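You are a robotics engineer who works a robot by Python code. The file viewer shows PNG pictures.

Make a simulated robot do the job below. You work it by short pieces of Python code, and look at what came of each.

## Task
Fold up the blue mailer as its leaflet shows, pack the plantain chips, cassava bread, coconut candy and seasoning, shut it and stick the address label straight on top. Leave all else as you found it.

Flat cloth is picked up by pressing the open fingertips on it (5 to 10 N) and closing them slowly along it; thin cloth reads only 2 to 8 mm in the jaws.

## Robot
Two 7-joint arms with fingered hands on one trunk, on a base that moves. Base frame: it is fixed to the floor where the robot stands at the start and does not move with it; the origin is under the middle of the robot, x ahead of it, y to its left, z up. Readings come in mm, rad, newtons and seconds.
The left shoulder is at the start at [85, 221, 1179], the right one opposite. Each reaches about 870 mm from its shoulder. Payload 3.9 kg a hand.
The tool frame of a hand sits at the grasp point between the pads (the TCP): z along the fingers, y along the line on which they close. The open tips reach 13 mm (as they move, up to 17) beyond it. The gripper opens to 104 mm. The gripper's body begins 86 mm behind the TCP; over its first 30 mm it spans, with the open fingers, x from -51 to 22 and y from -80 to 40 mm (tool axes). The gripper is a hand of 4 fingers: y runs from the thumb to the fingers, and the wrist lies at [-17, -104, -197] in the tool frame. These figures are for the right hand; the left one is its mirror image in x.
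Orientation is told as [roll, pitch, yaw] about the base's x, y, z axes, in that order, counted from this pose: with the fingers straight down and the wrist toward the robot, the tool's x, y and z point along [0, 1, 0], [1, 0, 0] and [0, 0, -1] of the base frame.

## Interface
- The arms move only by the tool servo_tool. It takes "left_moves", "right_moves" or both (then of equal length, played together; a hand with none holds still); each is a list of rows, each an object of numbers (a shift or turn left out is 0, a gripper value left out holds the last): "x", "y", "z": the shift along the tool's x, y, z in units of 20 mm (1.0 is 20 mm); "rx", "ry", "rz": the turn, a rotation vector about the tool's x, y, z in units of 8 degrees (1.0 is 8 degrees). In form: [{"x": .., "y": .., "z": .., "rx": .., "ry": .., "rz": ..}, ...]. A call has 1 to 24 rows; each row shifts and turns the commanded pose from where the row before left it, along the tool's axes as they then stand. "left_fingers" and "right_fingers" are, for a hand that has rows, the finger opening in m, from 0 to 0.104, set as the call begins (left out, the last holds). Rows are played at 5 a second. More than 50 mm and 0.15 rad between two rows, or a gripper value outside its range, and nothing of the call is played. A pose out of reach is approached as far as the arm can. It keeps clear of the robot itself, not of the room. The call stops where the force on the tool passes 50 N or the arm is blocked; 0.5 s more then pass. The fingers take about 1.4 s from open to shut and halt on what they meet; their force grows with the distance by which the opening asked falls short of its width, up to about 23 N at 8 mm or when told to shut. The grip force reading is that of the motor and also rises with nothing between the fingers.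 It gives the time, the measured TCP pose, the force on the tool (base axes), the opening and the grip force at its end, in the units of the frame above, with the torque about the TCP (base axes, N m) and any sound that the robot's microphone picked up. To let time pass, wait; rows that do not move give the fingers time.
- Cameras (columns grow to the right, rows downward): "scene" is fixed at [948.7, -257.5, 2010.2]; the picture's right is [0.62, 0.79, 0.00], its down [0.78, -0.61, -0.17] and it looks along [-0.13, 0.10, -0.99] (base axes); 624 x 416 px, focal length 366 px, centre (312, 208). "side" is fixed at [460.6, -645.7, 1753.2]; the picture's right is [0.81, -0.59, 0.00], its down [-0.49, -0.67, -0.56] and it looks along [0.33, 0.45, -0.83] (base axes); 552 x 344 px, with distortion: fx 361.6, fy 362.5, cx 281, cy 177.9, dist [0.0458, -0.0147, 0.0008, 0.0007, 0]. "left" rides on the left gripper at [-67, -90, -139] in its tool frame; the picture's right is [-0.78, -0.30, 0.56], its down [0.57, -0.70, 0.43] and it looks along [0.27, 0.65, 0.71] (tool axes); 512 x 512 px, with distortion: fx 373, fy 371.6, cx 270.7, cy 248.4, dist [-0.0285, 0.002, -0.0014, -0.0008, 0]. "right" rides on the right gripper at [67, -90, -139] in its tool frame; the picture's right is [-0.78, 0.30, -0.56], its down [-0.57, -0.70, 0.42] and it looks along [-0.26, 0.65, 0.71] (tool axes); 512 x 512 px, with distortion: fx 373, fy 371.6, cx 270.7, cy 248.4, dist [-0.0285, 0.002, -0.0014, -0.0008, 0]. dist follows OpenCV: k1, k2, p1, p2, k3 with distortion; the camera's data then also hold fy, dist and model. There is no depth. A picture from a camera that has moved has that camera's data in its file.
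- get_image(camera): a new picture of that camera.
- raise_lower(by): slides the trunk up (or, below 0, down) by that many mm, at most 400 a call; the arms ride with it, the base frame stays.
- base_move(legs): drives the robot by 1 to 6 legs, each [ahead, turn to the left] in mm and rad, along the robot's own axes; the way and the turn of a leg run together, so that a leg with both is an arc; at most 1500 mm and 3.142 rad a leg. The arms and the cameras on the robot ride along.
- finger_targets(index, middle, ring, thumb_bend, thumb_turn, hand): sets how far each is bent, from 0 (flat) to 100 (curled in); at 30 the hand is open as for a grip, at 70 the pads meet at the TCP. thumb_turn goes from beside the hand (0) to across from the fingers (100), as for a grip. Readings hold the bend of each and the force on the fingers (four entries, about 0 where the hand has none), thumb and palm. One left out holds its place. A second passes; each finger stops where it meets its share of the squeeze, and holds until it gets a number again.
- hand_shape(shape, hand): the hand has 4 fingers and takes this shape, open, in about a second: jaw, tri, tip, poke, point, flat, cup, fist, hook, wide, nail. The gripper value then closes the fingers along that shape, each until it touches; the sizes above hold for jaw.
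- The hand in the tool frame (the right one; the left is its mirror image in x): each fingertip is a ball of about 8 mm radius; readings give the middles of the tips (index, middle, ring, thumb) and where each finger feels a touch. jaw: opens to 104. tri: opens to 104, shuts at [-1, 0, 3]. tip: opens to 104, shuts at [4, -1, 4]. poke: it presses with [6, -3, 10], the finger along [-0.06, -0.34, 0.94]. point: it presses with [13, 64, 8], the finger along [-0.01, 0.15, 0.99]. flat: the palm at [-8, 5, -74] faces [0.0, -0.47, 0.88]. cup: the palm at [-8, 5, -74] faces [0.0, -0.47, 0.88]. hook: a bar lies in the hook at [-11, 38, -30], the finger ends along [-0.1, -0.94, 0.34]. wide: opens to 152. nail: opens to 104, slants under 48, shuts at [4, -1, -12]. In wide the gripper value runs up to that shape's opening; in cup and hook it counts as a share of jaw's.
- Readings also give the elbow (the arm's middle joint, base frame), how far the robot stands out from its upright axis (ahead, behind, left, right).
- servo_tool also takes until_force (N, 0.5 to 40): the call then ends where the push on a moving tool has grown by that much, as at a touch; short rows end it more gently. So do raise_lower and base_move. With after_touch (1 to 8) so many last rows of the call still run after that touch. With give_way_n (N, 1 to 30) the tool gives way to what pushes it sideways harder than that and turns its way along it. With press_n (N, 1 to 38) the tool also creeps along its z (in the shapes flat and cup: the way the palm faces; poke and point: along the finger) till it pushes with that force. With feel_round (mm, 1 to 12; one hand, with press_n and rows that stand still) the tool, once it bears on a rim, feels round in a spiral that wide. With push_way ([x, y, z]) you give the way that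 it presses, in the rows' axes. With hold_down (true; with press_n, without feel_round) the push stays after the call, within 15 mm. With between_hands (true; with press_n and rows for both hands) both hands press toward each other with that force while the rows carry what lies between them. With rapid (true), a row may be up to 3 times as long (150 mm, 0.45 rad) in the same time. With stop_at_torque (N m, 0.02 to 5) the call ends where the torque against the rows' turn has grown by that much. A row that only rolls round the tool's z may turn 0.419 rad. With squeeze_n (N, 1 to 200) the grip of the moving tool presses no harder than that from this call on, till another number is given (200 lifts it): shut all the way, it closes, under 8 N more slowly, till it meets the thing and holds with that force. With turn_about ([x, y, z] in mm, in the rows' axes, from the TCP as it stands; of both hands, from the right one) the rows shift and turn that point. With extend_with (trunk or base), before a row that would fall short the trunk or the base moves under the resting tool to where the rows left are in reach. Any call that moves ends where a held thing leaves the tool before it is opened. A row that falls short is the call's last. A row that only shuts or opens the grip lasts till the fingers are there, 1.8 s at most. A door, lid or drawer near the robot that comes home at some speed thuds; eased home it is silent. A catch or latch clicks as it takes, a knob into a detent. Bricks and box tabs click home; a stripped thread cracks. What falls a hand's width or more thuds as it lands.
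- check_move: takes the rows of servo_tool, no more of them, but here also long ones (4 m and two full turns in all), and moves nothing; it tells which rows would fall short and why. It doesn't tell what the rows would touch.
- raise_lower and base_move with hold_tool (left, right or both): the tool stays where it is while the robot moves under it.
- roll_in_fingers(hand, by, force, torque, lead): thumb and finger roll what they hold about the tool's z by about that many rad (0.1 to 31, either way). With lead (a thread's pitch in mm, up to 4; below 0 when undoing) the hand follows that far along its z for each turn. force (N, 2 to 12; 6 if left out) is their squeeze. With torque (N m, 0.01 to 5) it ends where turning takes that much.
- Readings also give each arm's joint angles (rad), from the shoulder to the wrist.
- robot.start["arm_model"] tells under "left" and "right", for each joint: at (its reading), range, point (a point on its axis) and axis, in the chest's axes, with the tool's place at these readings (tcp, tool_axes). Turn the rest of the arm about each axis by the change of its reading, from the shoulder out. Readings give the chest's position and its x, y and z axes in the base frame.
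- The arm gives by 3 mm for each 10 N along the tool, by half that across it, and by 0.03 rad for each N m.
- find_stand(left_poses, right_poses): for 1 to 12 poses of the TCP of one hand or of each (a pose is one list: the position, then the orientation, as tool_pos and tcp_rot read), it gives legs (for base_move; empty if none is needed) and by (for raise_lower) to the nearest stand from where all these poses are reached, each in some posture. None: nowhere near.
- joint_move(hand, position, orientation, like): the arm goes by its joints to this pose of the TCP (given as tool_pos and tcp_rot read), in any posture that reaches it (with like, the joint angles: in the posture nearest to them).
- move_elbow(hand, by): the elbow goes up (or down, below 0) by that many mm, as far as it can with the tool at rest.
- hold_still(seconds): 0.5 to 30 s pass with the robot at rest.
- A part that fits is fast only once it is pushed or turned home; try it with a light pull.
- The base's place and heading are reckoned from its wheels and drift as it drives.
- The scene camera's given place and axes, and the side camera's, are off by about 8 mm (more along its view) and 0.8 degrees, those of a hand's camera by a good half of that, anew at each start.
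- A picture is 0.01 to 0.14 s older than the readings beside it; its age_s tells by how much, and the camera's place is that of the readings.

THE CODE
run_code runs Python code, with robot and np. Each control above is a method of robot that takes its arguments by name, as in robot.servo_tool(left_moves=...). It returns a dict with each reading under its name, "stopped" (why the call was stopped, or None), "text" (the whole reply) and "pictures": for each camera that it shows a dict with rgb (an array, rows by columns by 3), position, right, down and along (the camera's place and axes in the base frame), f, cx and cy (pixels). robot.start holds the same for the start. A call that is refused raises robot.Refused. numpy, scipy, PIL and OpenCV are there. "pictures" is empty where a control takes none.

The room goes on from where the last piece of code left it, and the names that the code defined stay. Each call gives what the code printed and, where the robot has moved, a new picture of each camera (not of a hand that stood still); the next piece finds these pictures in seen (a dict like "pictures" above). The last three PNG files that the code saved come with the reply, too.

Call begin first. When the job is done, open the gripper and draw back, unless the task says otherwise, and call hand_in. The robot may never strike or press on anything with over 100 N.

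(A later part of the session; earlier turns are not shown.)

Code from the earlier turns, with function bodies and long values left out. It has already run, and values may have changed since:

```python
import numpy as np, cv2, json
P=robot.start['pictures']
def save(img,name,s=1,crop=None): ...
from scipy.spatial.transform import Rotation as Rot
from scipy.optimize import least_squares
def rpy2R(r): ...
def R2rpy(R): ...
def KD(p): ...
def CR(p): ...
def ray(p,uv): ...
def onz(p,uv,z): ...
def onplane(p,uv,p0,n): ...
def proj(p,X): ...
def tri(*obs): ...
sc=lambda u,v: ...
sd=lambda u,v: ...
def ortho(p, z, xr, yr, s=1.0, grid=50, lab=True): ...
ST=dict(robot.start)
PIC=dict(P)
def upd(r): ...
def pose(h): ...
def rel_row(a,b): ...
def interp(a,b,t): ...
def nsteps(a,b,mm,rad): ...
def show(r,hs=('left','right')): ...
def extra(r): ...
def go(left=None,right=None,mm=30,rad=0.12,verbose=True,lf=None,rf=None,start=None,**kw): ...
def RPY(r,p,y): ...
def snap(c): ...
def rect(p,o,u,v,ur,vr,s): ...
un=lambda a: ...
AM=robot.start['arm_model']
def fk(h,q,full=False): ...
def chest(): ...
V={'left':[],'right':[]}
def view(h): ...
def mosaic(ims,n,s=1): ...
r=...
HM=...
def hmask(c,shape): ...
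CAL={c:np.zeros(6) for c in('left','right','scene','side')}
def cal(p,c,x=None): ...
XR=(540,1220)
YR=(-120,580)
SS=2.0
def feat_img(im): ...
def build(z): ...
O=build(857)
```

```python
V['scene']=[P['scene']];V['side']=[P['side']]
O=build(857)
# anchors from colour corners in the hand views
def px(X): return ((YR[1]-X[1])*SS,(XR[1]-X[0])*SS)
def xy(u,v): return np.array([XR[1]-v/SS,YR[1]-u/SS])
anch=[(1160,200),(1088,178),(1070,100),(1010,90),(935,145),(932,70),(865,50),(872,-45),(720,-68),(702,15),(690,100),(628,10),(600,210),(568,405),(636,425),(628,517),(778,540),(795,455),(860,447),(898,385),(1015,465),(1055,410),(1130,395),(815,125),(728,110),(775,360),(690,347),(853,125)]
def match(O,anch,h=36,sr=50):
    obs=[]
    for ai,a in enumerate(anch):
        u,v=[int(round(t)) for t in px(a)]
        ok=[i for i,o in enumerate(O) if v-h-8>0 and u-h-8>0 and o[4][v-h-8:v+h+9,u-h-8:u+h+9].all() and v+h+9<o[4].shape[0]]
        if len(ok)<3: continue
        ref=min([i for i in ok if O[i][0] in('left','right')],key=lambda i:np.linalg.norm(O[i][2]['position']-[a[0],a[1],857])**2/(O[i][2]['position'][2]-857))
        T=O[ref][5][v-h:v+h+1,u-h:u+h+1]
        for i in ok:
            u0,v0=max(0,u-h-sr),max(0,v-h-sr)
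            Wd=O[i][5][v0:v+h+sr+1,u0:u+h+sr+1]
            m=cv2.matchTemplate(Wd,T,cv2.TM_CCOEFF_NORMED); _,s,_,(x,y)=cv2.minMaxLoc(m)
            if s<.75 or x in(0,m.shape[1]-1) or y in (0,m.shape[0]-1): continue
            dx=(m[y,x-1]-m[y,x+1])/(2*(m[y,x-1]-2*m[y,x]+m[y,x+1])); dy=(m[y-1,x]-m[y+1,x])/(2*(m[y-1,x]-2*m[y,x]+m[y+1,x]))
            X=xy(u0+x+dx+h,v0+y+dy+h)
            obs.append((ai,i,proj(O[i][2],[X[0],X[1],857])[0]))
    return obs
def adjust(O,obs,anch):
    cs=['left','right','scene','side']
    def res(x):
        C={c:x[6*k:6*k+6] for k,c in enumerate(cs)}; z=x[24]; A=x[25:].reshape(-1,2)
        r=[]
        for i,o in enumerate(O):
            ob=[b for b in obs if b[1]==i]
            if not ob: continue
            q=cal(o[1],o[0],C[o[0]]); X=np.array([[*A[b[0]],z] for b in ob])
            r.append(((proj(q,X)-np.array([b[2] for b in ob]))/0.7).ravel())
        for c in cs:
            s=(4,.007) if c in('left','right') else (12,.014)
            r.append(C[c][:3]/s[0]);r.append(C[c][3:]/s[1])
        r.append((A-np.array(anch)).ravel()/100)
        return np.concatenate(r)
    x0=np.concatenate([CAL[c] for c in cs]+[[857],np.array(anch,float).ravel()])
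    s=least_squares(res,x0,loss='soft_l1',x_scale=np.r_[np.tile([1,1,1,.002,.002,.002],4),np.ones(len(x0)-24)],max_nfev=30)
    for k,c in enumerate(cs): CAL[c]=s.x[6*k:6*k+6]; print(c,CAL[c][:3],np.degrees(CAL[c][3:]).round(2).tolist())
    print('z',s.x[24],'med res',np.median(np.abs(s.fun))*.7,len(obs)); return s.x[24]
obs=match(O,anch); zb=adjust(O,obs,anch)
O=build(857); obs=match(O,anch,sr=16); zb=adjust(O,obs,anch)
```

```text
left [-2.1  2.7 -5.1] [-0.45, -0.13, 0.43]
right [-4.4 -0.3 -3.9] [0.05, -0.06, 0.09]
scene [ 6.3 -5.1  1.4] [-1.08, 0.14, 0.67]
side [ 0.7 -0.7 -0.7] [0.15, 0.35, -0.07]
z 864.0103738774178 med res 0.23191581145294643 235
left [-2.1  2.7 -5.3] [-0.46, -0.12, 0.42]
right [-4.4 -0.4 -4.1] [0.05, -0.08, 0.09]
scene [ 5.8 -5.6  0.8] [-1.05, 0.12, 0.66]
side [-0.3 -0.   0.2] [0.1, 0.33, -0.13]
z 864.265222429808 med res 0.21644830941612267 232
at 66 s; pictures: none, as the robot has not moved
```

```python
def tips(h):
    p,R=pose(h); return p+np.array(ST[h+'_fingertips'])@R.T
r=go(right=([770,200,920],RPY(0,0,8)),rf=0)
r=go(right=([770,200,890],RPY(0,0,8)))
print(tips('right'))
r=go(right=([770,200,860],RPY(0,0,8)),mm=2,until_force=3); print(tips('right'),ST['right_fingertips'])
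r=upd(robot.hold_still(seconds=1)); show(r,['right']); print(tips('right')); print(r['text'])
```

```text
R p [764.  200.6 919.2] rpy [-0.2 -0.1  8.3] F [0.2, -0.8, -0.3] w 3.8 ff [0.0, 0.0, 0.0, 0.0, 0.0, 0.0]
  + right joints allow a turn about the tool's z of : [1.571, -4.189]
  off right [-6.   0.6 -0.8] 0.3
R p [772.4 200.1 888. ] rpy [-0.2 -0.1  7.6] F [0.4, -0.6, 0.3] w 0.0 ff [0.0, 0.0, 0.1, 0.0, 0.0, 0.1]
  + right joints allow a turn about the tool's z of : [1.571, -1.222]
  off right [ 2.4  0.1 -2. ] 0.4
[[776.6 207.4 883.7]
 [776.7 189.7 885.3]
 [779.9 170.8 887.8]
 [769.5 198.9 886.3]]
STOPPED: stopped in row 10 (right hand): the force on the tool changed by as much as was asked; the commanded pose now lies on the row's line, as far along as the tool got
R p [770.2 199.5 876.4] rpy [0.2 0.2 8.3] F [0.6, 0.7, 0.4] w 0.0 ff [0.0, 0.0, 0.1, 0.0, 0.0, 0.0]
  + right joints allow a turn about the tool's z of : [1.571, -1.222]
  + stopped in row 10 (right hand) : the force on the tool changed by as much as was asked; the commanded pose now lies on the row's line, as far along as the tool got
  off right [ 0.2 -0.5 16.4] 0.4
[[774.3 206.9 872.1]
 [774.6 189.1 873.7]
 [778.1 170.3 876. ]
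 [768.1 197.8 875.4]] [[6.7, 5.1, 4.3], [-10.9, 2.9, 2.7], [-30.0, 3.6, 0.3], [-1.4, -2.3, 1.0]]
R p [770.8 200.1 875.9] rpy [0.2 0.3 8.3] F [0.1, 0.0, 0.6] w 0.0 ff [0.0, 0.0, 0.1, 0.0, 0.0, 0.1]
[[774.9 207.5 871.6]
 [775.2 189.7 873.1]
 [778.7 170.9 875.5]
 [768.7 198.4 874.9]]
t: 74.2
left_tool_pos: [700.9, 521.8, 1201.8]
left_tcp_rot: [0.004, 0.001, 0.145]
left_wrist_force: [-0.3, 0.4, 0.2]
left_mean force: [0.13, 0.05, -0.08]
left_wrist_torque: [-0.01, 0.01, 0.0]
left_gripper_width: 103.9
left_grasp_force: 0.2
left_shape: jaw
left_bend: [30.0, 30.0, 30.0, 30.0, 98.0]
left_finger forces: [0.0, 0.0, 0.0, 0.0, 0.0, 0.0]
left_fingertips: [[-11.6, 59.1, 3.1], [10.6, 60.0, 4.2], [35.3, 59.2, 0.4], [-0.2, -60.6, 1.6]]
left_joint angles: [0.367, 2.22, -0.159, 2.222, 1.806, -0.862, 0.714]
left_elbow: [246.0, 575.9, 1417.8]
right_tool_pos: [770.8, 200.1, 875.9]
right_tcp_rot: [0.003, 0.006, 0.145]
right_wrist_force: [0.1, 0.0, 0.6]
right_mean force: [0.16, -0.05, 0.83]
right_wrist_torque: [0.03, -0.01, 0.02]
right_gripper_width: 0.0
right_grasp_force: 23.4
right_shape: jaw
right_bend: [71.0, 71.0, 71.0, 71.0, 100.0]
right_finger forces: [0.0, 0.0, 0.1, 0.0, 0.0, 0.1]
right_fingertips: [[6.7, 5.1, 4.3], [-10.9, 2.9, 2.7], [-30.0, 3.6, 0.3], [-1.4, -2.3, 1.0]]
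right_joint angles: [0.958, 0.661, -1.421, 1.894, 0.38, -1.342, 1.606]
right_elbow: [607.1, -174.1, 1117.3]
trunk travel left (down, up): [-692.0, 248.0]
robot x, y, heading: [240.7, 115.4, 0.142]
stands out: [589.0, 235.0, 535.0, 401.0]
chest position: [241.1, 116.9, 1239.0]
chest axes: [[0.9895, 0.1445, -0.0001], [-0.1445, 0.9895, -0.0001], [0.0001, 0.0001, 1.0]]
at 74 s; pictures: scene, right, side
```

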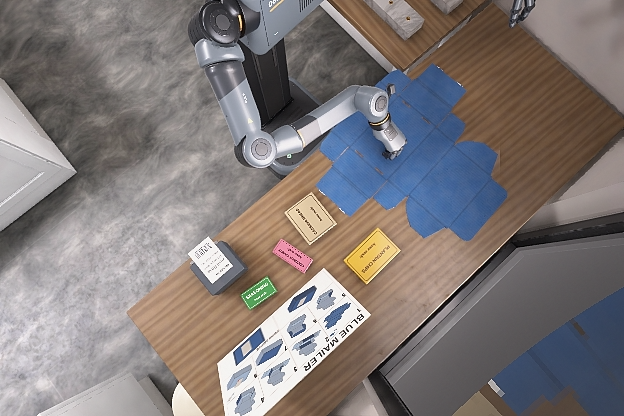

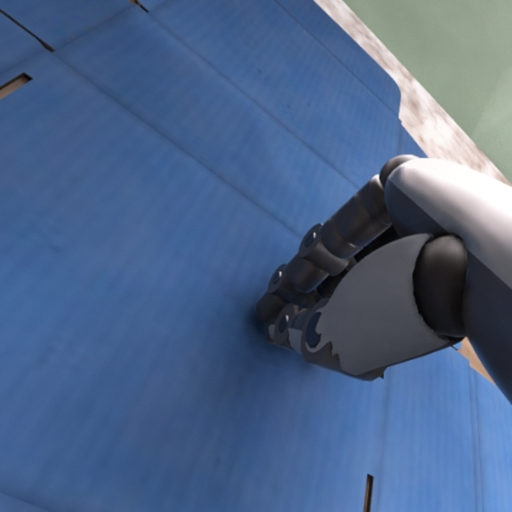

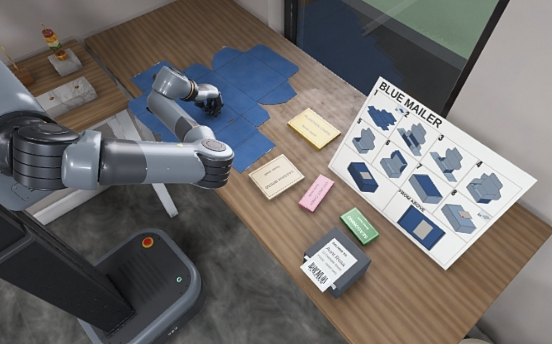

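```python
_go=go
def settle(s=0.5): return upd(robot.hold_still(seconds=s))
def go(*a,**k):
    if k.pop('fresh',True): settle()
    return _go(*a,**k)
go(right=([740,60,1080],RPY(0,0,8)),rf=104)
def ax(yaw): 
    a=np.radians(yaw); return np.array([np.cos(a),np.sin(a),0]),np.array([-np.sin(a),np.cos(a),0])
def merged(c0,yaw,ur,vr,s,views):
    eu,ev=ax(yaw); acc=0;W=0
    for c,p in views:
        q=cal(p,c); im=rect(q,c0,-ev,eu,(-vr[1],-vr[0]),ur,s).astype(np.float32)
        qm=dict(q);qm['rgb']=hmask(c,p['rgb'].shape); m=(rect(qm,c0,-ev,eu,(-vr[1],-vr[0]),ur,s)>250).astype(np.uint8)
        w=np.clip(cv2.distanceTransform(m,cv2.DIST_L2,3)/40,0,1)**2
        us=np.arange(ur[1],ur[0],-1/s)[:,None,None]; vs=np.arange(vr[1],vr[0],-1/s)[None,:,None]
        d=np.linalg.norm(np.array(c0)+us*eu+vs*ev-q['position'],axis=2); w=w*(400/d)**10
        acc=acc+im*w[...,None];W=W+w
    return (acc/(W[...,None]+1e-12)).astype(np.uint8)
def grid(im,ur,vr,s,g=20):
    im=im.copy()
    for u in np.arange(np.ceil(ur[0]/g)*g,ur[1],g):
        r=int(round((ur[1]-u)*s)); cv2.line(im,(0,r),(12,r),(255,255,0),1); cv2.putText(im,str(int(u)),(14,r+4),0,.38,(255,255,0),1)
    for v in np.arange(np.ceil(vr[0]/g)*g,vr[1],g):
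        c=int(round((vr[1]-v)*s)); cv2.line(im,(c,0),(c,12),(255,255,0),1); cv2.putText(im,str(int(v)),(c-12,24),0,.38,(255,255,0),1)
    return im
HV=[(c,p) for c in('left','right') for p in V[c]]
M=merged([765,230,864],8.6,(-200,420),(-320,320),2,HV); save(grid(M,(-200,420),(-320,320),2),'a.png')
```

```text
R p [ 734.1   57.7 1080.7] rpy [ 0.1 -0.3  7.8] F [0.7, 0.0, -0.6] w 96.0 ff [0.0, 0.0, 0.0, 0.0, 0.0, 0.0]
  + right joints allow a turn about the tool's z of : [1.571, -4.363]
  off right [-5.9 -2.3  0.7] 0.4
at 77 s; pictures: scene, right, side, a.png
```

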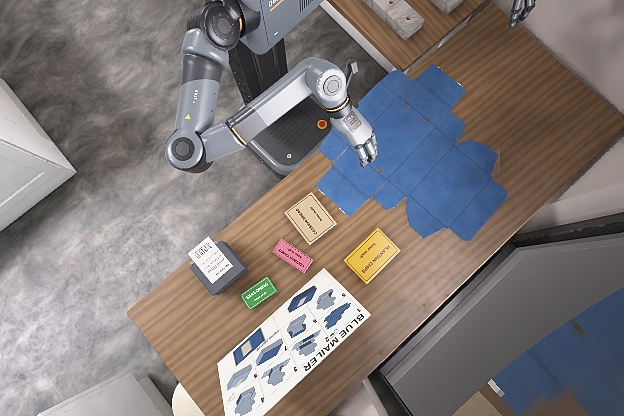

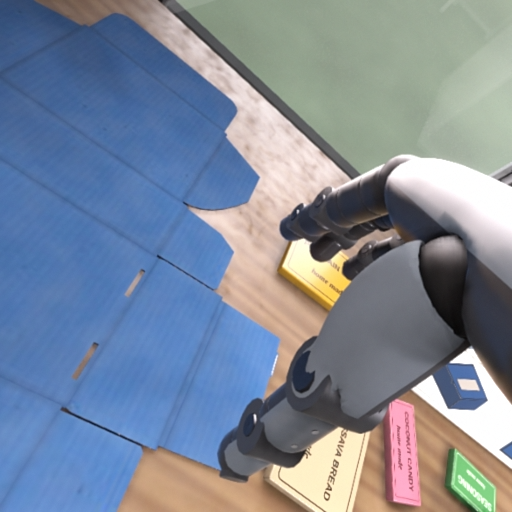

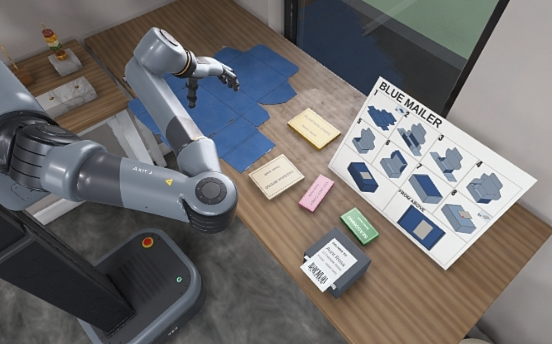

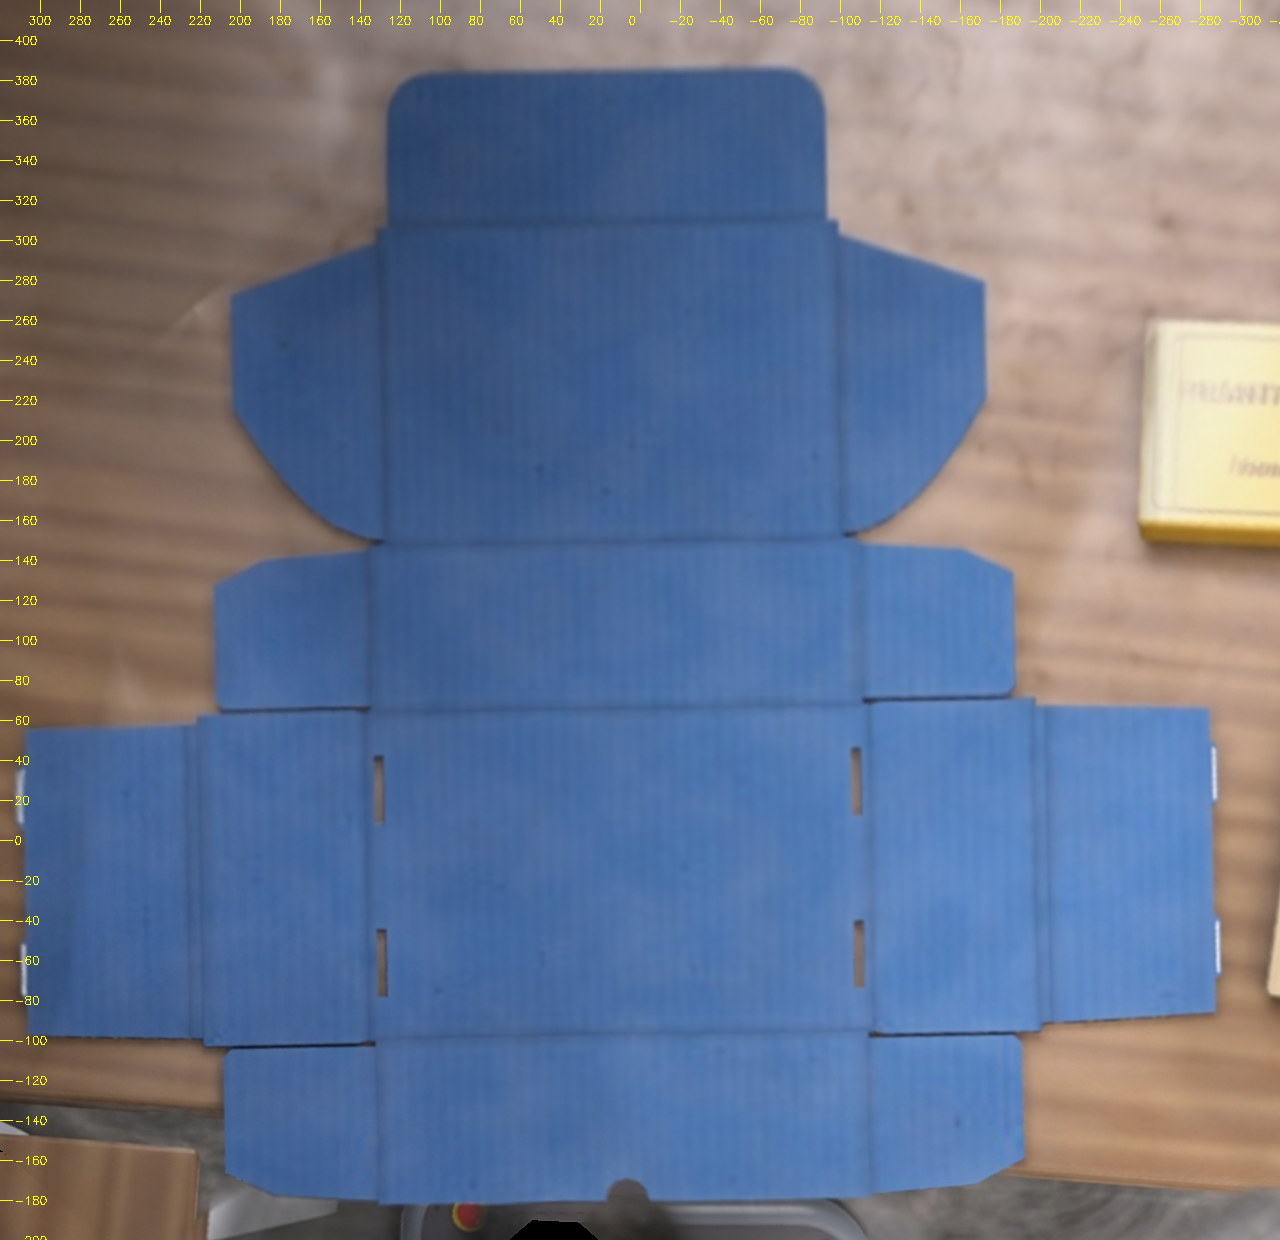

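```python
go(right=([800,110,1020],RPY(60,0,0)))
go(left=([640,300,1210],RPY(0,0,-35)))
HP={}
def handpic(n):
    settle(); p=cal(snap('left'),'left'); tp,R=pose('right')
    im=rect(p,tp,R[:,1],-R[:,2],(-190,130),(-40,260),1.5)
    for y in range(-180,131,20):
        cv2.line(im,(int((y+190)*1.5),0),(int((y+190)*1.5),8 if y%100 else 450),(255,255,0),1)
    for z in range(-40,261,20):
        cv2.line(im,(0,int((260-z)*1.5)),(8 if z%100 else 480,int((260-z)*1.5)),(255,255,0),1)
    cv2.putText(im,n,(330,30),0,.8,(255,255,255),2)
    HP[n]=im; print(n,ST['right_bend'],ST['right_fingertips'])
handpic('jaw')
for s in('poke','point','flat','nail','hook'):
    upd(robot.hand_shape(shape=s,hand='right')); handpic(s)
save(mosaic(list(HP.values()),3),'a.png')
```

```text
R p [ 804.8  110.7 1017. ] rpy [59.9  0.2  0.2] F [-0.1, -0.2, 0.0] w 96.0 ff [0.0, 0.0, 0.0, 0.1, 0.0, 0.1]
  + right joints allow a turn about the tool's z of : [2.094, -6.283]
  off right [ 4.8  0.7 -3. ] 0.3
L p [ 640.1  299.5 1213.5] rpy [ -0.1   0.1 -35. ] F [0.7, 0.5, 0.6] w 103.9 ff [0.0, 0.1, 0.0, 0.1, 0.0, 0.0]
  + left joints allow a turn about the tool's z of : [1.745, -0.524]
  off left [ 0.1 -0.5  3.5] 0.1
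jaw [31.0, 30.0, 30.0, 35.0, 98.0] [[12.3, 58.1, 3.8], [-10.3, 59.2, 4.7], [-34.7, 59.5, 0.7], [-0.8, -60.1, 0.1]]
poke [71.0, 93.0, 95.0, 100.0, 100.0] [[6.9, 1.2, 4.2], [-11.3, -2.6, -45.4], [-29.6, -7.4, -53.3], [6.8, -3.5, -40.6]]
point [30.0, 100.0, 100.0, 100.0, 87.0] [[13.2, 62.9, 0.4], [-9.9, -7.7, -55.7], [-30.6, -9.6, -62.4], [18.3, 30.2, -27.1]]
flat [0.0, 0.0, 0.0, 33.0, 0.0] [[17.5, 95.2, -24.5], [-11.3, 105.1, -18.5], [-38.0, 96.8, -24.7], [40.8, 56.2, -47.5]]
nail [31.0, 93.0, 95.0, 36.0, 97.0] [[11.5, 58.3, 3.0], [-11.4, -4.3, -45.7], [-30.2, -7.5, -53.7], [1.0, -59.9, 0.9]]
hook [59.0, 52.0, 58.0, 76.0, 13.0] [[9.5, 34.0, -16.7], [-10.9, 38.0, -10.0], [-32.9, 32.0, -14.5], [49.8, 47.4, -40.8]]
at 97 s; pictures: scene, right, left, side, a.png
```

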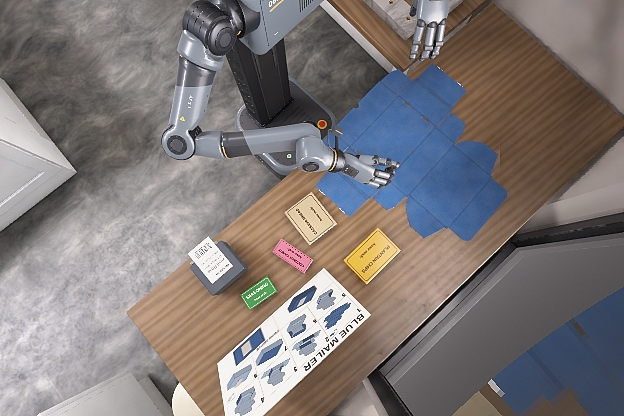

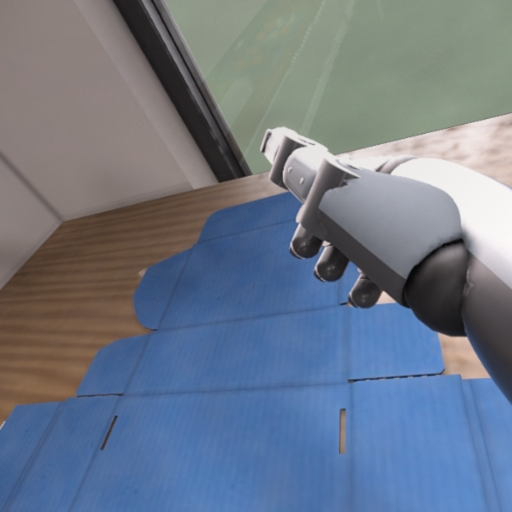

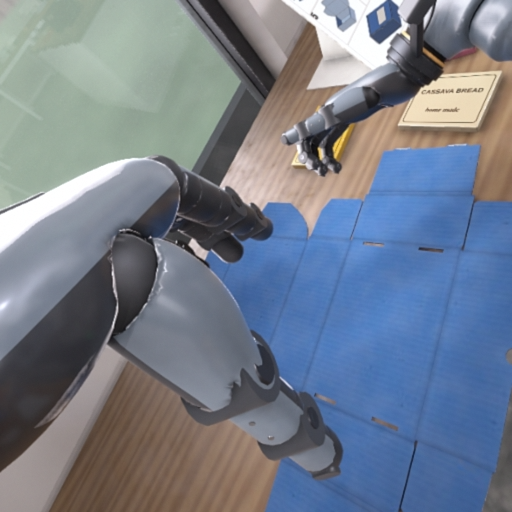

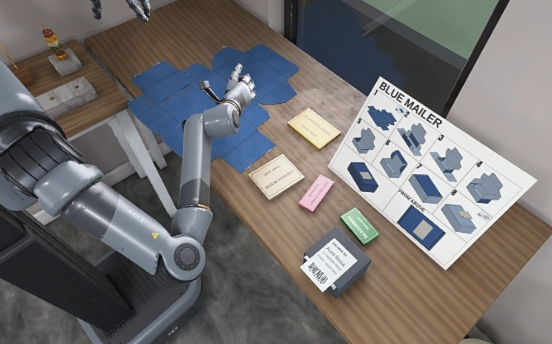

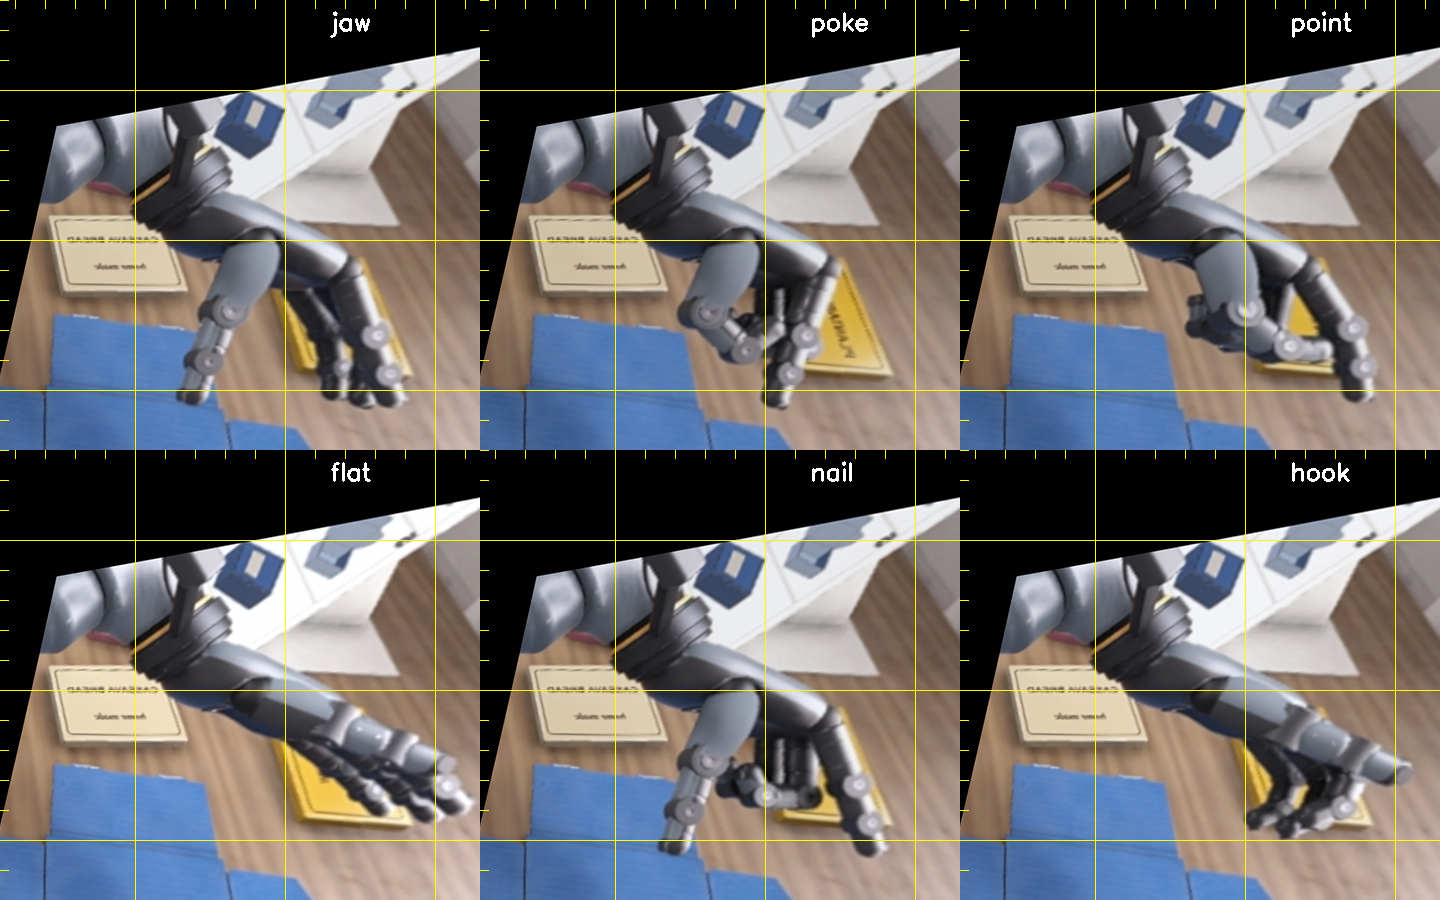

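```python
BOX=dict(c=np.array([748.6,237.9,864.]),yaw=9.6)
def BM(): return Rot.from_euler('z',BOX['yaw'],degrees=True).as_matrix()@BOX.get('tilt',np.eye(3))
def B(u,v=None,w=None):
    x=np.array(u if v is None else [u,v,w],float); return BOX['c']+x@BM().T
def toB(X): return (np.array(X,float)-BOX['c'])@BM()
def BR(r,p,y): return RPY(r,p,y+BOX['yaw'])
def at(loc,X,R): return (np.array(X,float)-R@np.array(loc,float),R)
mir=lambda pts,s:[(u,s*v) for u,v in pts]
PAN={'floor':(None,None,None,[(-82.5,-126.3),(-82.5,126.3),(82.5,126.3),(82.5,-126.3)]),
 'F':('floor',(-82.5,0),(0,1),[(-82.5,-123),(-82.5,123),(-165,123),(-165,-123)]),
 'K':('floor',(82.5,0),(0,-1),[(82.5,-123),(82.5,123),(165,123),(165,-123)]),
 'L':('K',(165,0),(0,-1),[(165,-115),(165,115),(324,115),(324,-115)]),
 'T':('L',(324,0),(0,-1),[(324,-109.5),(324,109.5),(382,109.5),(395,104),(400.5,91),(400.5,-91),(395,-104),(382,-109.5)])}
for s,n in((1,'l'),(-1,'r')):
    PAN['Ef'+n]=('F',(0,s*123),(s,0),mir([(-85.5,123),(-85.5,196),(-90,200),(-148,200),(-160,176),(-162,123)],s))
    PAN['Ek'+n]=('K',(0,s*123),(s,0),mir([(85.5,123),(85.5,196),(90,200),(146,200),(158,176),(162,123)],s))
    PAN['W'+n]=('L',(0,s*115),(s,0),mir([(167,115),(168,123),(176,142),(200,166),(234,188.5),(291,188.5),(316,115)],s))
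    PAN['S'+n]=('floor',(0,s*126.3),(s,0),mir([(-83.5,126.3),(83.5,126.3),(83.5,209),(-83.5,209)],s))
    PAN['P'+n]=('S'+n,(0,s*209),(s,0),mir([(-79,209),(79,209),(79,215.5),(-79,215.5)],s))
    PAN['I'+n]=('P'+n,(0,s*215.5),(s,0),mir([(-79,215.5),(79,215.5),(76.5,296),(-76.5,296)],s))
ANG={k:0. for k in PAN}
def ptf(n,A=None):
    A=A or ANG
    if n=='floor': return np.eye(3),np.zeros(3)
    par,p,a,_=PAN[n]; R,t=ptf(par,A); p=np.array([*p,0.]); Q=Rot.from_rotvec(np.array([*a,0.])*np.radians(A[n])).as_matrix()
    return R@Q, R@(p-Q@p)+t
def ppt(n,pts,A=None):
    R,t=ptf(n,A); pts=np.atleast_2d(np.array(pts,float))
    if pts.shape[1]==2: pts=np.c_[pts,np.zeros(len(pts))]
    return pts@R.T+t
def overlay(c,p=None,s=2,A=None,crop=None,names=None):
    p=p or PIC[c]; q=cal(p,c); im=cv2.resize(p['rgb'],None,fx=s,fy=s,interpolation=cv2.INTER_CUBIC)
    o=im.copy()
    for n in names or PAN:
        X=B(ppt(n,PAN[n][3],A))
        for a,b in zip(X,np.roll(X,-1,0)):
            uv=proj(q,a+(b-a)*np.linspace(0,1,12)[:,None])
            for e,f in zip(uv[:-1],uv[1:]):
                if e[0]>-9e3 and f[0]>-9e3: cv2.line(o,tuple((((e+.5)*s-.5)*16).astype(int).tolist()),tuple((((f+.5)*s-.5)*16).astype(int).tolist()),(255,255,0),1,cv2.LINE_AA,4)
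    im=cv2.addWeighted(o,.7,im,.3,0)
    if crop: im=im[int(crop[1]*s):int(crop[3]*s),int(crop[0]*s):int(crop[2]*s)]
    return im
print(ppt('F',[(-165,0)],{**ANG,'F':90}),ppt('K',[(165,0)],{**ANG,'K':90}),ppt('Sl',[(0,209)],{**ANG,'Sl':90}),ppt('Sr',[(0,-209)],{**ANG,'Sr':90}))
upd(robot.hand_shape(shape='jaw',hand='right'))
upd(robot.base_move(legs=[[-80,0]])); print(ST['robot x, y, heading'])
go(right=(B(10,-50,100),BR(0,0,80)),left=(B(-150,170,250),BR(0,10,-10)),rf=60)
upd(robot.hand_shape(shape='flat',hand='left')); settle(1); print(ST['left_fingertips'],ST['right_fingertips'])
snap('left');snap('right');save(mosaic([overlay('left',s=1.4),overlay('right',s=1.4)],2),'a.png')
```

```text
[[-82.5   0.   82.5]] [[82.5  0.  82.5]] [[  0.  126.3  82.7]] [[   0.  -126.3   82.7]]
[166.0, 103.6, 0.146]
L p [ 574.1  380.8 1112.8] rpy [ 0.   9.9 -0.6] F [-0.5, -0.7, 0.3] w 103.9 ff [0.0, 0.0, 0.0, 0.1, 0.1, 0.0]
R p [767.5 189.5 963.4] rpy [-0.2  0.1 89.7] F [0.1, -0.3, 0.3] w 58.6 ff [0.0, 0.1, 0.0, 0.0, 0.1, 0.1]
  + left joints allow a turn about the tool's z of : [2.094, -1.396]
  + right joints allow a turn about the tool's z of : [3.491, -1.047]
[[-15.8, 94.4, -23.9], [11.1, 106.3, -20.1], [39.3, 96.9, -24.3], [-40.5, 56.1, -45.7]] [[10.4, 38.1, 3.7], [-11.2, 38.4, 4.0], [-33.5, 38.4, 0.1], [0.3, -38.2, 2.5]]
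at 107 s; pictures: scene, right, left, side, a.png
```

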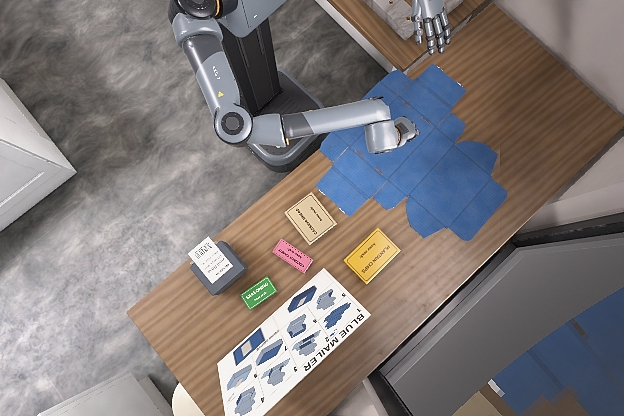

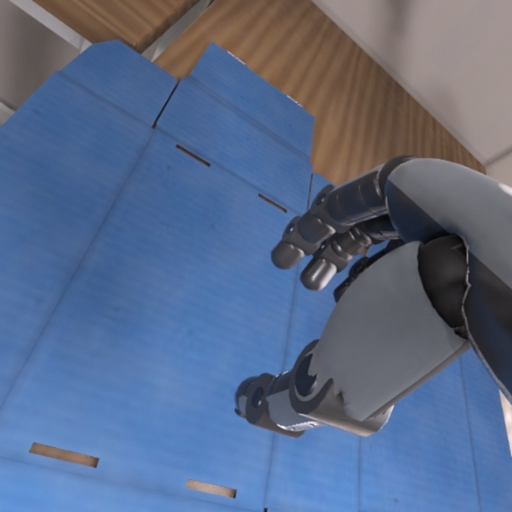

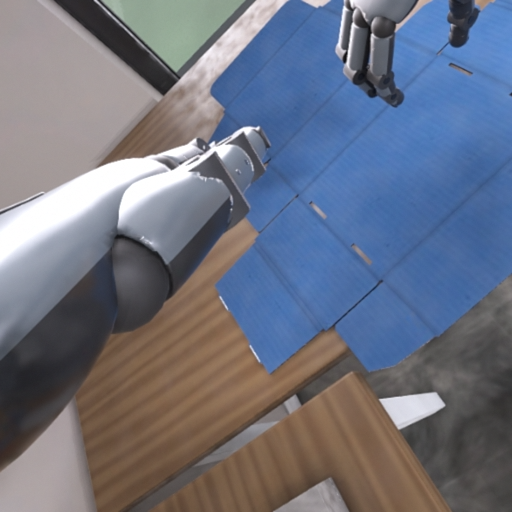

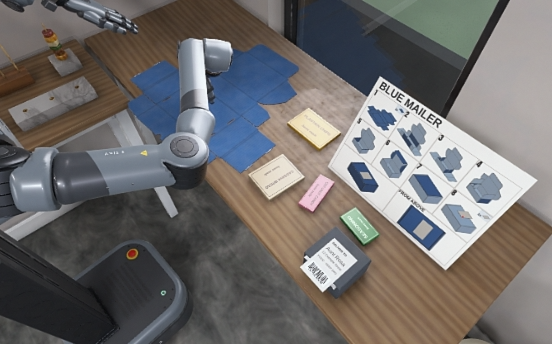

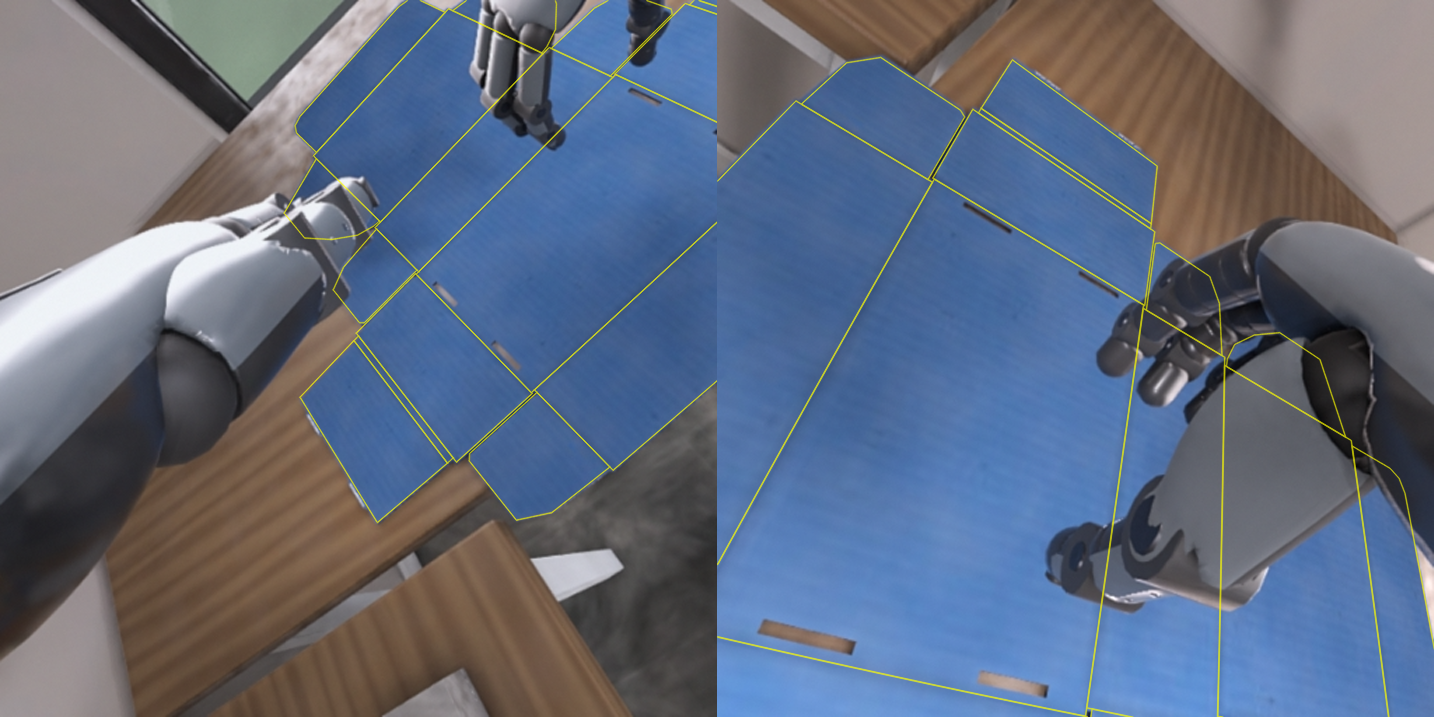

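```python
Z=dict(x=0,y=0,z=0,rx=0,ry=0,rz=0)
def press(h,n,rows=6,**k):
    r=upd(robot.servo_tool(**{h+'_moves':[Z]*rows},press_n=n,hold_down=True,**k)); show(r,[h]); return r
go(right=(B(12,-45,15),BR(0,0,85)))
press('right',12)
LM=np.array(ST['left_fingertips'][1]); Rf=BR(0,10,0)
def chk(h,wps,mm=4000):
    cur=pose(h); rows=[]
    for w in wps: rows.append(rel_row(cur,w)); cur=w
    r=robot.check_move(**{h+'_moves':rows}); print(r['text'][:600])
wps=[at(LM,B(-200,70,120),Rf),at(LM,B(-200,70,-28),Rf),at(LM,B(-154,70,-28),Rf)]
chk('left',wps)
```

```text
R p [770.3 195.9 879.9] rpy [ 0.3 -0.1 94.3] F [-0.3, -0.7, 0.0] w 58.6 ff [0.0, 0.1, 0.0, 0.1, 0.0, 0.0]
  + right joints allow a turn about the tool's z of : [3.142, -0.698]
  off right [2.4 0.4 0.9] 0.4
R p [768.9 197.8 875.1] rpy [-0.2 -0.1 94.2] F [-1.8, -0.2, 12.3] w 60.2 ff [0.0, 5.1, 0.1, 0.0, 7.2, 0.1]
left hand would fall short: row 1, 2, 3 (row 1: joint 1, 4 at its end (1 is at the shoulder); short by 198.0 mm and 0.157 rad; another posture of the arm reaches the last pose; with extend_with the robot looks for a place from which the rows are in reach)
left fingertips at the last pose, as now bent (base frame): [[580.0, 253.0, 843.0], [584.0, 281.0, 836.0], [573.0, 307.0, 843.0], [551.0, 222.0, 872.0]]
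at 110 s; pictures: scene, right, side
```

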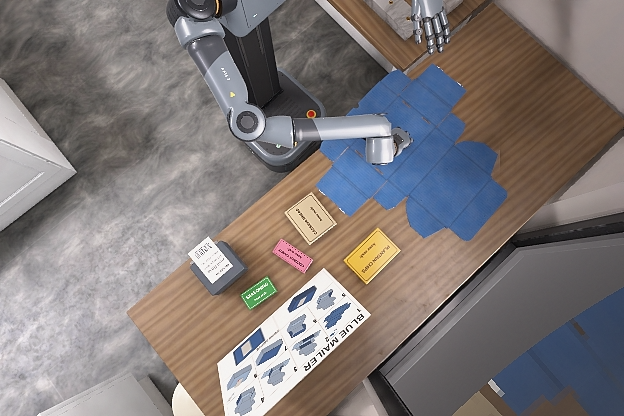

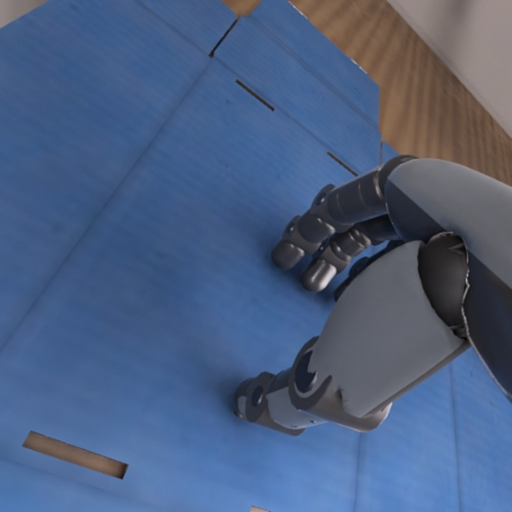

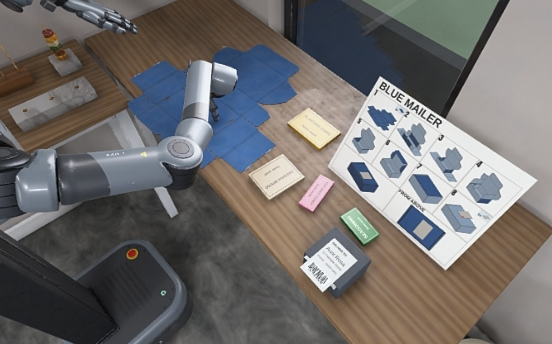

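```python
go(right=(B(12,-45,50),BR(0,0,85)))
upd(robot.raise_lower(by=200,hold_tool='both')); settle(); print(ST['chest position'],ST['left_joint angles'],ST['left_elbow'],ST['right_joint angles'],ST['right_elbow'])
wps=[at(LM,B(-200,70,60),Rf),at(LM,B(-200,70,-28),Rf),at(LM,B(-154,70,-28),Rf),at(LM,B(-130,70,50),Rf),at(LM,B(-50,70,50),Rf)]
chk('left',wps)
```

```text
R p [767.6 197.2 907.5] rpy [ 0.  -0.1 94.7] F [0.1, -0.2, -1.1] w 59.0 ff [0.0, 0.0, 0.0, 0.1, 0.1, 0.0]
  + right joints allow a turn about the tool's z of : [3.316, -0.698]
  off right [-0.3  1.7 -6.5] 0.2
[163.5, 104.3, 1412.1] [-0.888, 2.464, 0.38, 2.351, 0.717, -0.485, 1.681] [303.9, 548.2, 1571.9] [0.977, 0.243, -1.107, 0.728, 1.707, -0.892, -1.199] [527.4, -67.8, 1264.3]
left hand would fall short: row 1, 2, 3, 4, 5 (row 1: joint 1, 2 at its end (1 is at the shoulder); short by 193.0 mm and 0.122 rad; another posture of the arm reaches the last pose; with extend_with the robot looks for a place from which the rows are in reach)
left fingertips at the last pose, as now bent (base frame): [[682.0, 270.0, 921.0], [686.0, 298.0, 914.0], [674.0, 324.0, 920.0], [652.0, 239.0, 949.0]]
at 115 s; pictures: scene, right, side
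```

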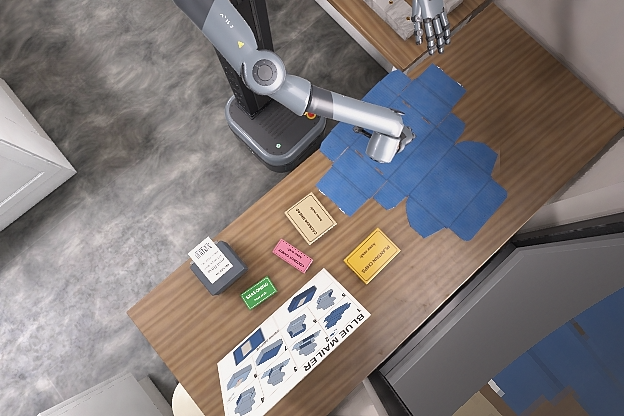

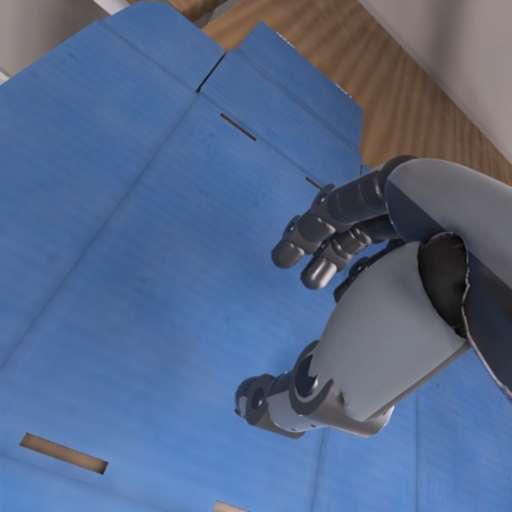

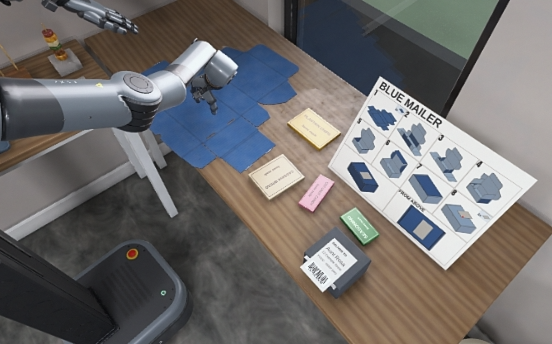

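```python
def ik(h,target,q0,dz=0,iters=60,swivel=None):
    c,C=chest(); c=c+[0,0,dz]; tp=C.T@(target[0]-c); TR=C.T@target[1]
    lo,hi=np.array(AM[h]['range']).T; q=np.clip(np.array(q0,float),lo,hi)
    for _ in range(iters):
        p,R,pts,axs=fk(h,q,True); e=np.r_[(tp-p)/200,Rot.from_matrix(TR@R.T).as_rotvec()]
        if np.linalg.norm(e)<2e-3: break
        J=np.vstack([np.cross(axs,p-pts).T/200,axs.T])
        dq=J.T@np.linalg.solve(J@J.T+1e-3*np.eye(6),e)
        hit=((q<=lo)&(dq<0))|((q>=hi)&(dq>0))
        if hit.any():
            J[:,hit]=0; dq=J.T@np.linalg.solve(J@J.T+1e-3*np.eye(6),e)
        q=np.clip(q+dq*min(1,.4/np.abs(dq).max()),lo,hi)
    return q,np.linalg.norm(e),c+C@pts[3],np.minimum(q-lo,hi-q).min()
rng=np.random.default_rng(0)
def postures(h,target,dz=0,n=40,top=5):
    lo,hi=np.array(AM[h]['range']).T; out=[]
    for k in range(n):
        q0=np.array([.8,1.,-.6,1.8,.8,-1.,.5])+rng.normal(size=7)*[.6,.6,.7,.3,1.,.7,1.]
        q,e,el,m=ik(h,target,q0,dz)
        if e<5e-3: out.append((m,q,el))
    out.sort(key=lambda t:-t[0])
    for m,q,el in out[:top]: print('  m%.2f'%m,np.round(q,2).tolist(),el)
    if not out: print('  none')
    return out
for w in wps: print(w[0]); postures('left',w,top=3)
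```

```text
[435.6 244.7 923.6]
  m0.40 [-0.73, 0.06, -0.69, 2.11, -0.54, -1.06, 0.5] [  25.2  288.7 1179.4]
  m0.40 [-0.73, 0.06, -0.69, 2.12, -0.54, -1.06, 0.5] [  25.2  289.7 1179.2]
  m0.40 [-0.72, 0.06, -0.69, 2.12, -0.54, -1.06, 0.5] [  25.4  291.5 1178.7]
[435.6 244.7 835.6]
  m0.67 [-0.47, 0.36, -0.81, 1.84, -0.48, -0.95, 0.96] [  69.3  390.3 1156.5]
  m0.67 [-0.45, 0.38, -0.83, 1.84, -0.47, -0.96, 1.0] [  73.6  399.1 1156.6]
  m0.67 [-0.43, 0.41, -0.85, 1.84, -0.47, -0.97, 1.03] [  77.7  406.9 1156.8]
[480.9 252.4 835.6]
  m0.73 [-0.34, 0.34, -0.79, 1.78, -0.38, -0.99, 0.93] [ 107.5  394.5 1142.2]
  m0.73 [-0.32, 0.36, -0.81, 1.78, -0.37, -1.0, 0.95] [ 111.1  401.8 1142.8]
  m0.72 [-0.27, 0.43, -0.87, 1.79, -0.35, -1.01, 1.04] [ 122.4  422.  1145.3]
[504.6 256.4 913.6]
  m0.51 [-0.35, 0.27, -0.72, 2.0, -0.32, -1.2, 0.74] [ 108.1  377.3 1138.8]
  m0.50 [-0.3, 0.36, -0.77, 2.01, -0.29, -1.22, 0.83] [ 118.6  403.1 1140.9]
  m0.50 [-0.27, 0.4, -0.79, 2.02, -0.27, -1.23, 0.87] [ 124.6  415.8 1142.8]
[583.5 269.7 913.6]
  m0.68 [-0.08, 0.28, -0.68, 1.83, -0.15, -1.24, 0.76] [ 188.3  397.  1128.3]
  m0.67 [-0.05, 0.34, -0.72, 1.84, -0.12, -1.24, 0.82] [ 195.2  414.3 1132.4]
  m0.63 [0.12, 0.58, -0.93, 1.88, 0.02, -1.23, 1.09] [ 233.5  478.8 1161.1]
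at 115 s; pictures: none, as the robot has not moved
```

```python
r=upd(robot.move_elbow(hand='left',by=-350)); print(ST['left_elbow'],ST['left_joint angles']); extra(r)
chk('left',wps)
```

```text
[290.4, 576.0, 1535.5] [-1.145, 2.323, 0.661, 2.346, 0.787, -0.63, 1.491]
  + left hand out of reach, approached as far as the arm can : row 1
left hand would fall short: row 1, 2, 3, 4, 5 (row 1: joint 1, 2 at its end (1 is at the shoulder); short by 192.0 mm and 0.122 rad; another posture of the arm reaches the last pose; with extend_with the robot looks for a place from which the rows are in reach)
left fingertips at the last pose, as now bent (base frame): [[683.0, 270.0, 921.0], [687.0, 298.0, 914.0], [675.0, 325.0, 920.0], [653.0, 240.0, 949.0]]
at 116 s; pictures: scene, side
```

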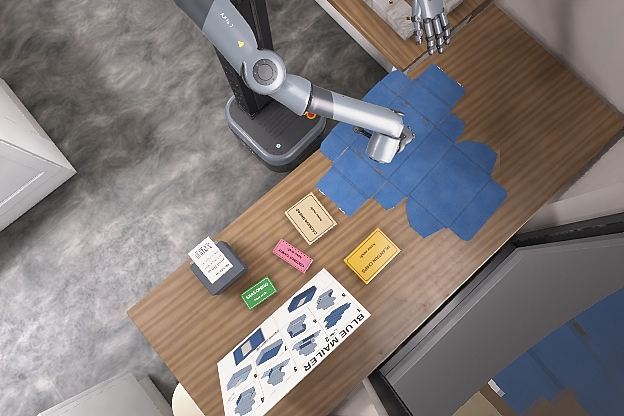

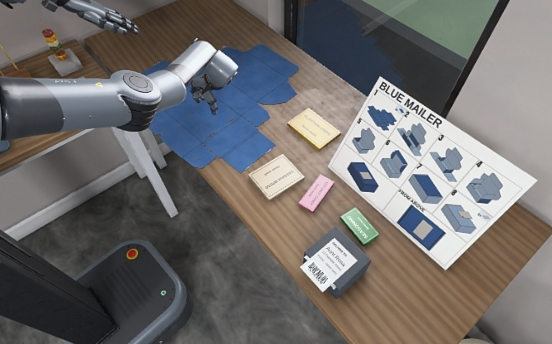

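```python
def jm(h,tg,like=None):
    k={} if like is None else dict(like=[float(x) for x in like])
    r=upd(robot.joint_move(hand=h,position=[float(x) for x in tg[0]],orientation=[float(x) for x in R2rpy(tg[1])],**k)); show(r,[h]); extra(r); print(ST[h+'_joint angles'],ST[h+'_elbow']); return r
tg=(np.array([600,360,1090.]),Rf); o=postures('left',tg)
jm('left',tg,[0.2,0.6,-0.6,2.2,0.2,-1.5,0.8])
chk('left',wps)
```

```text
m0.30 [0.03, 0.28, -0.34, 2.21, 0.09, -1.71, 0.47] [ 227.6  411.9 1134.6]
  m0.29 [0.01, -0.09, -0.21, 2.16, -0.19, -1.72, 0.14] [ 235.7  307.9 1126.7]
  m0.28 [0.01, 0.07, -0.26, 2.18, -0.07, -1.72, 0.28] [ 230.5  352.8 1125.3]
  m0.27 [0.07, 0.49, -0.41, 2.24, 0.23, -1.67, 0.64] [ 229.2  466.3 1155.6]
  m0.27 [0.08, 0.53, -0.42, 2.25, 0.26, -1.65, 0.68] [ 230.2  477.4 1161.6]
L p [ 600.4  360.2 1090.3] rpy [0.1 9.9 9.5] F [0.9, -1.2, -0.5] w 96.1 ff [0.0, 0.0, 0.0, 0.0, 0.0, 0.0]
[0.103, 0.656, -0.473, 2.265, 0.328, -1.609, 0.777] [235.6, 507.6, 1182.7]
every row is in reach
left fingertips at the last pose, as now bent (base frame): [[682.0, 270.0, 921.0], [686.0, 298.0, 914.0], [675.0, 324.0, 920.0], [652.0, 239.0, 949.0]]
at 120 s; pictures: scene, left, side
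```

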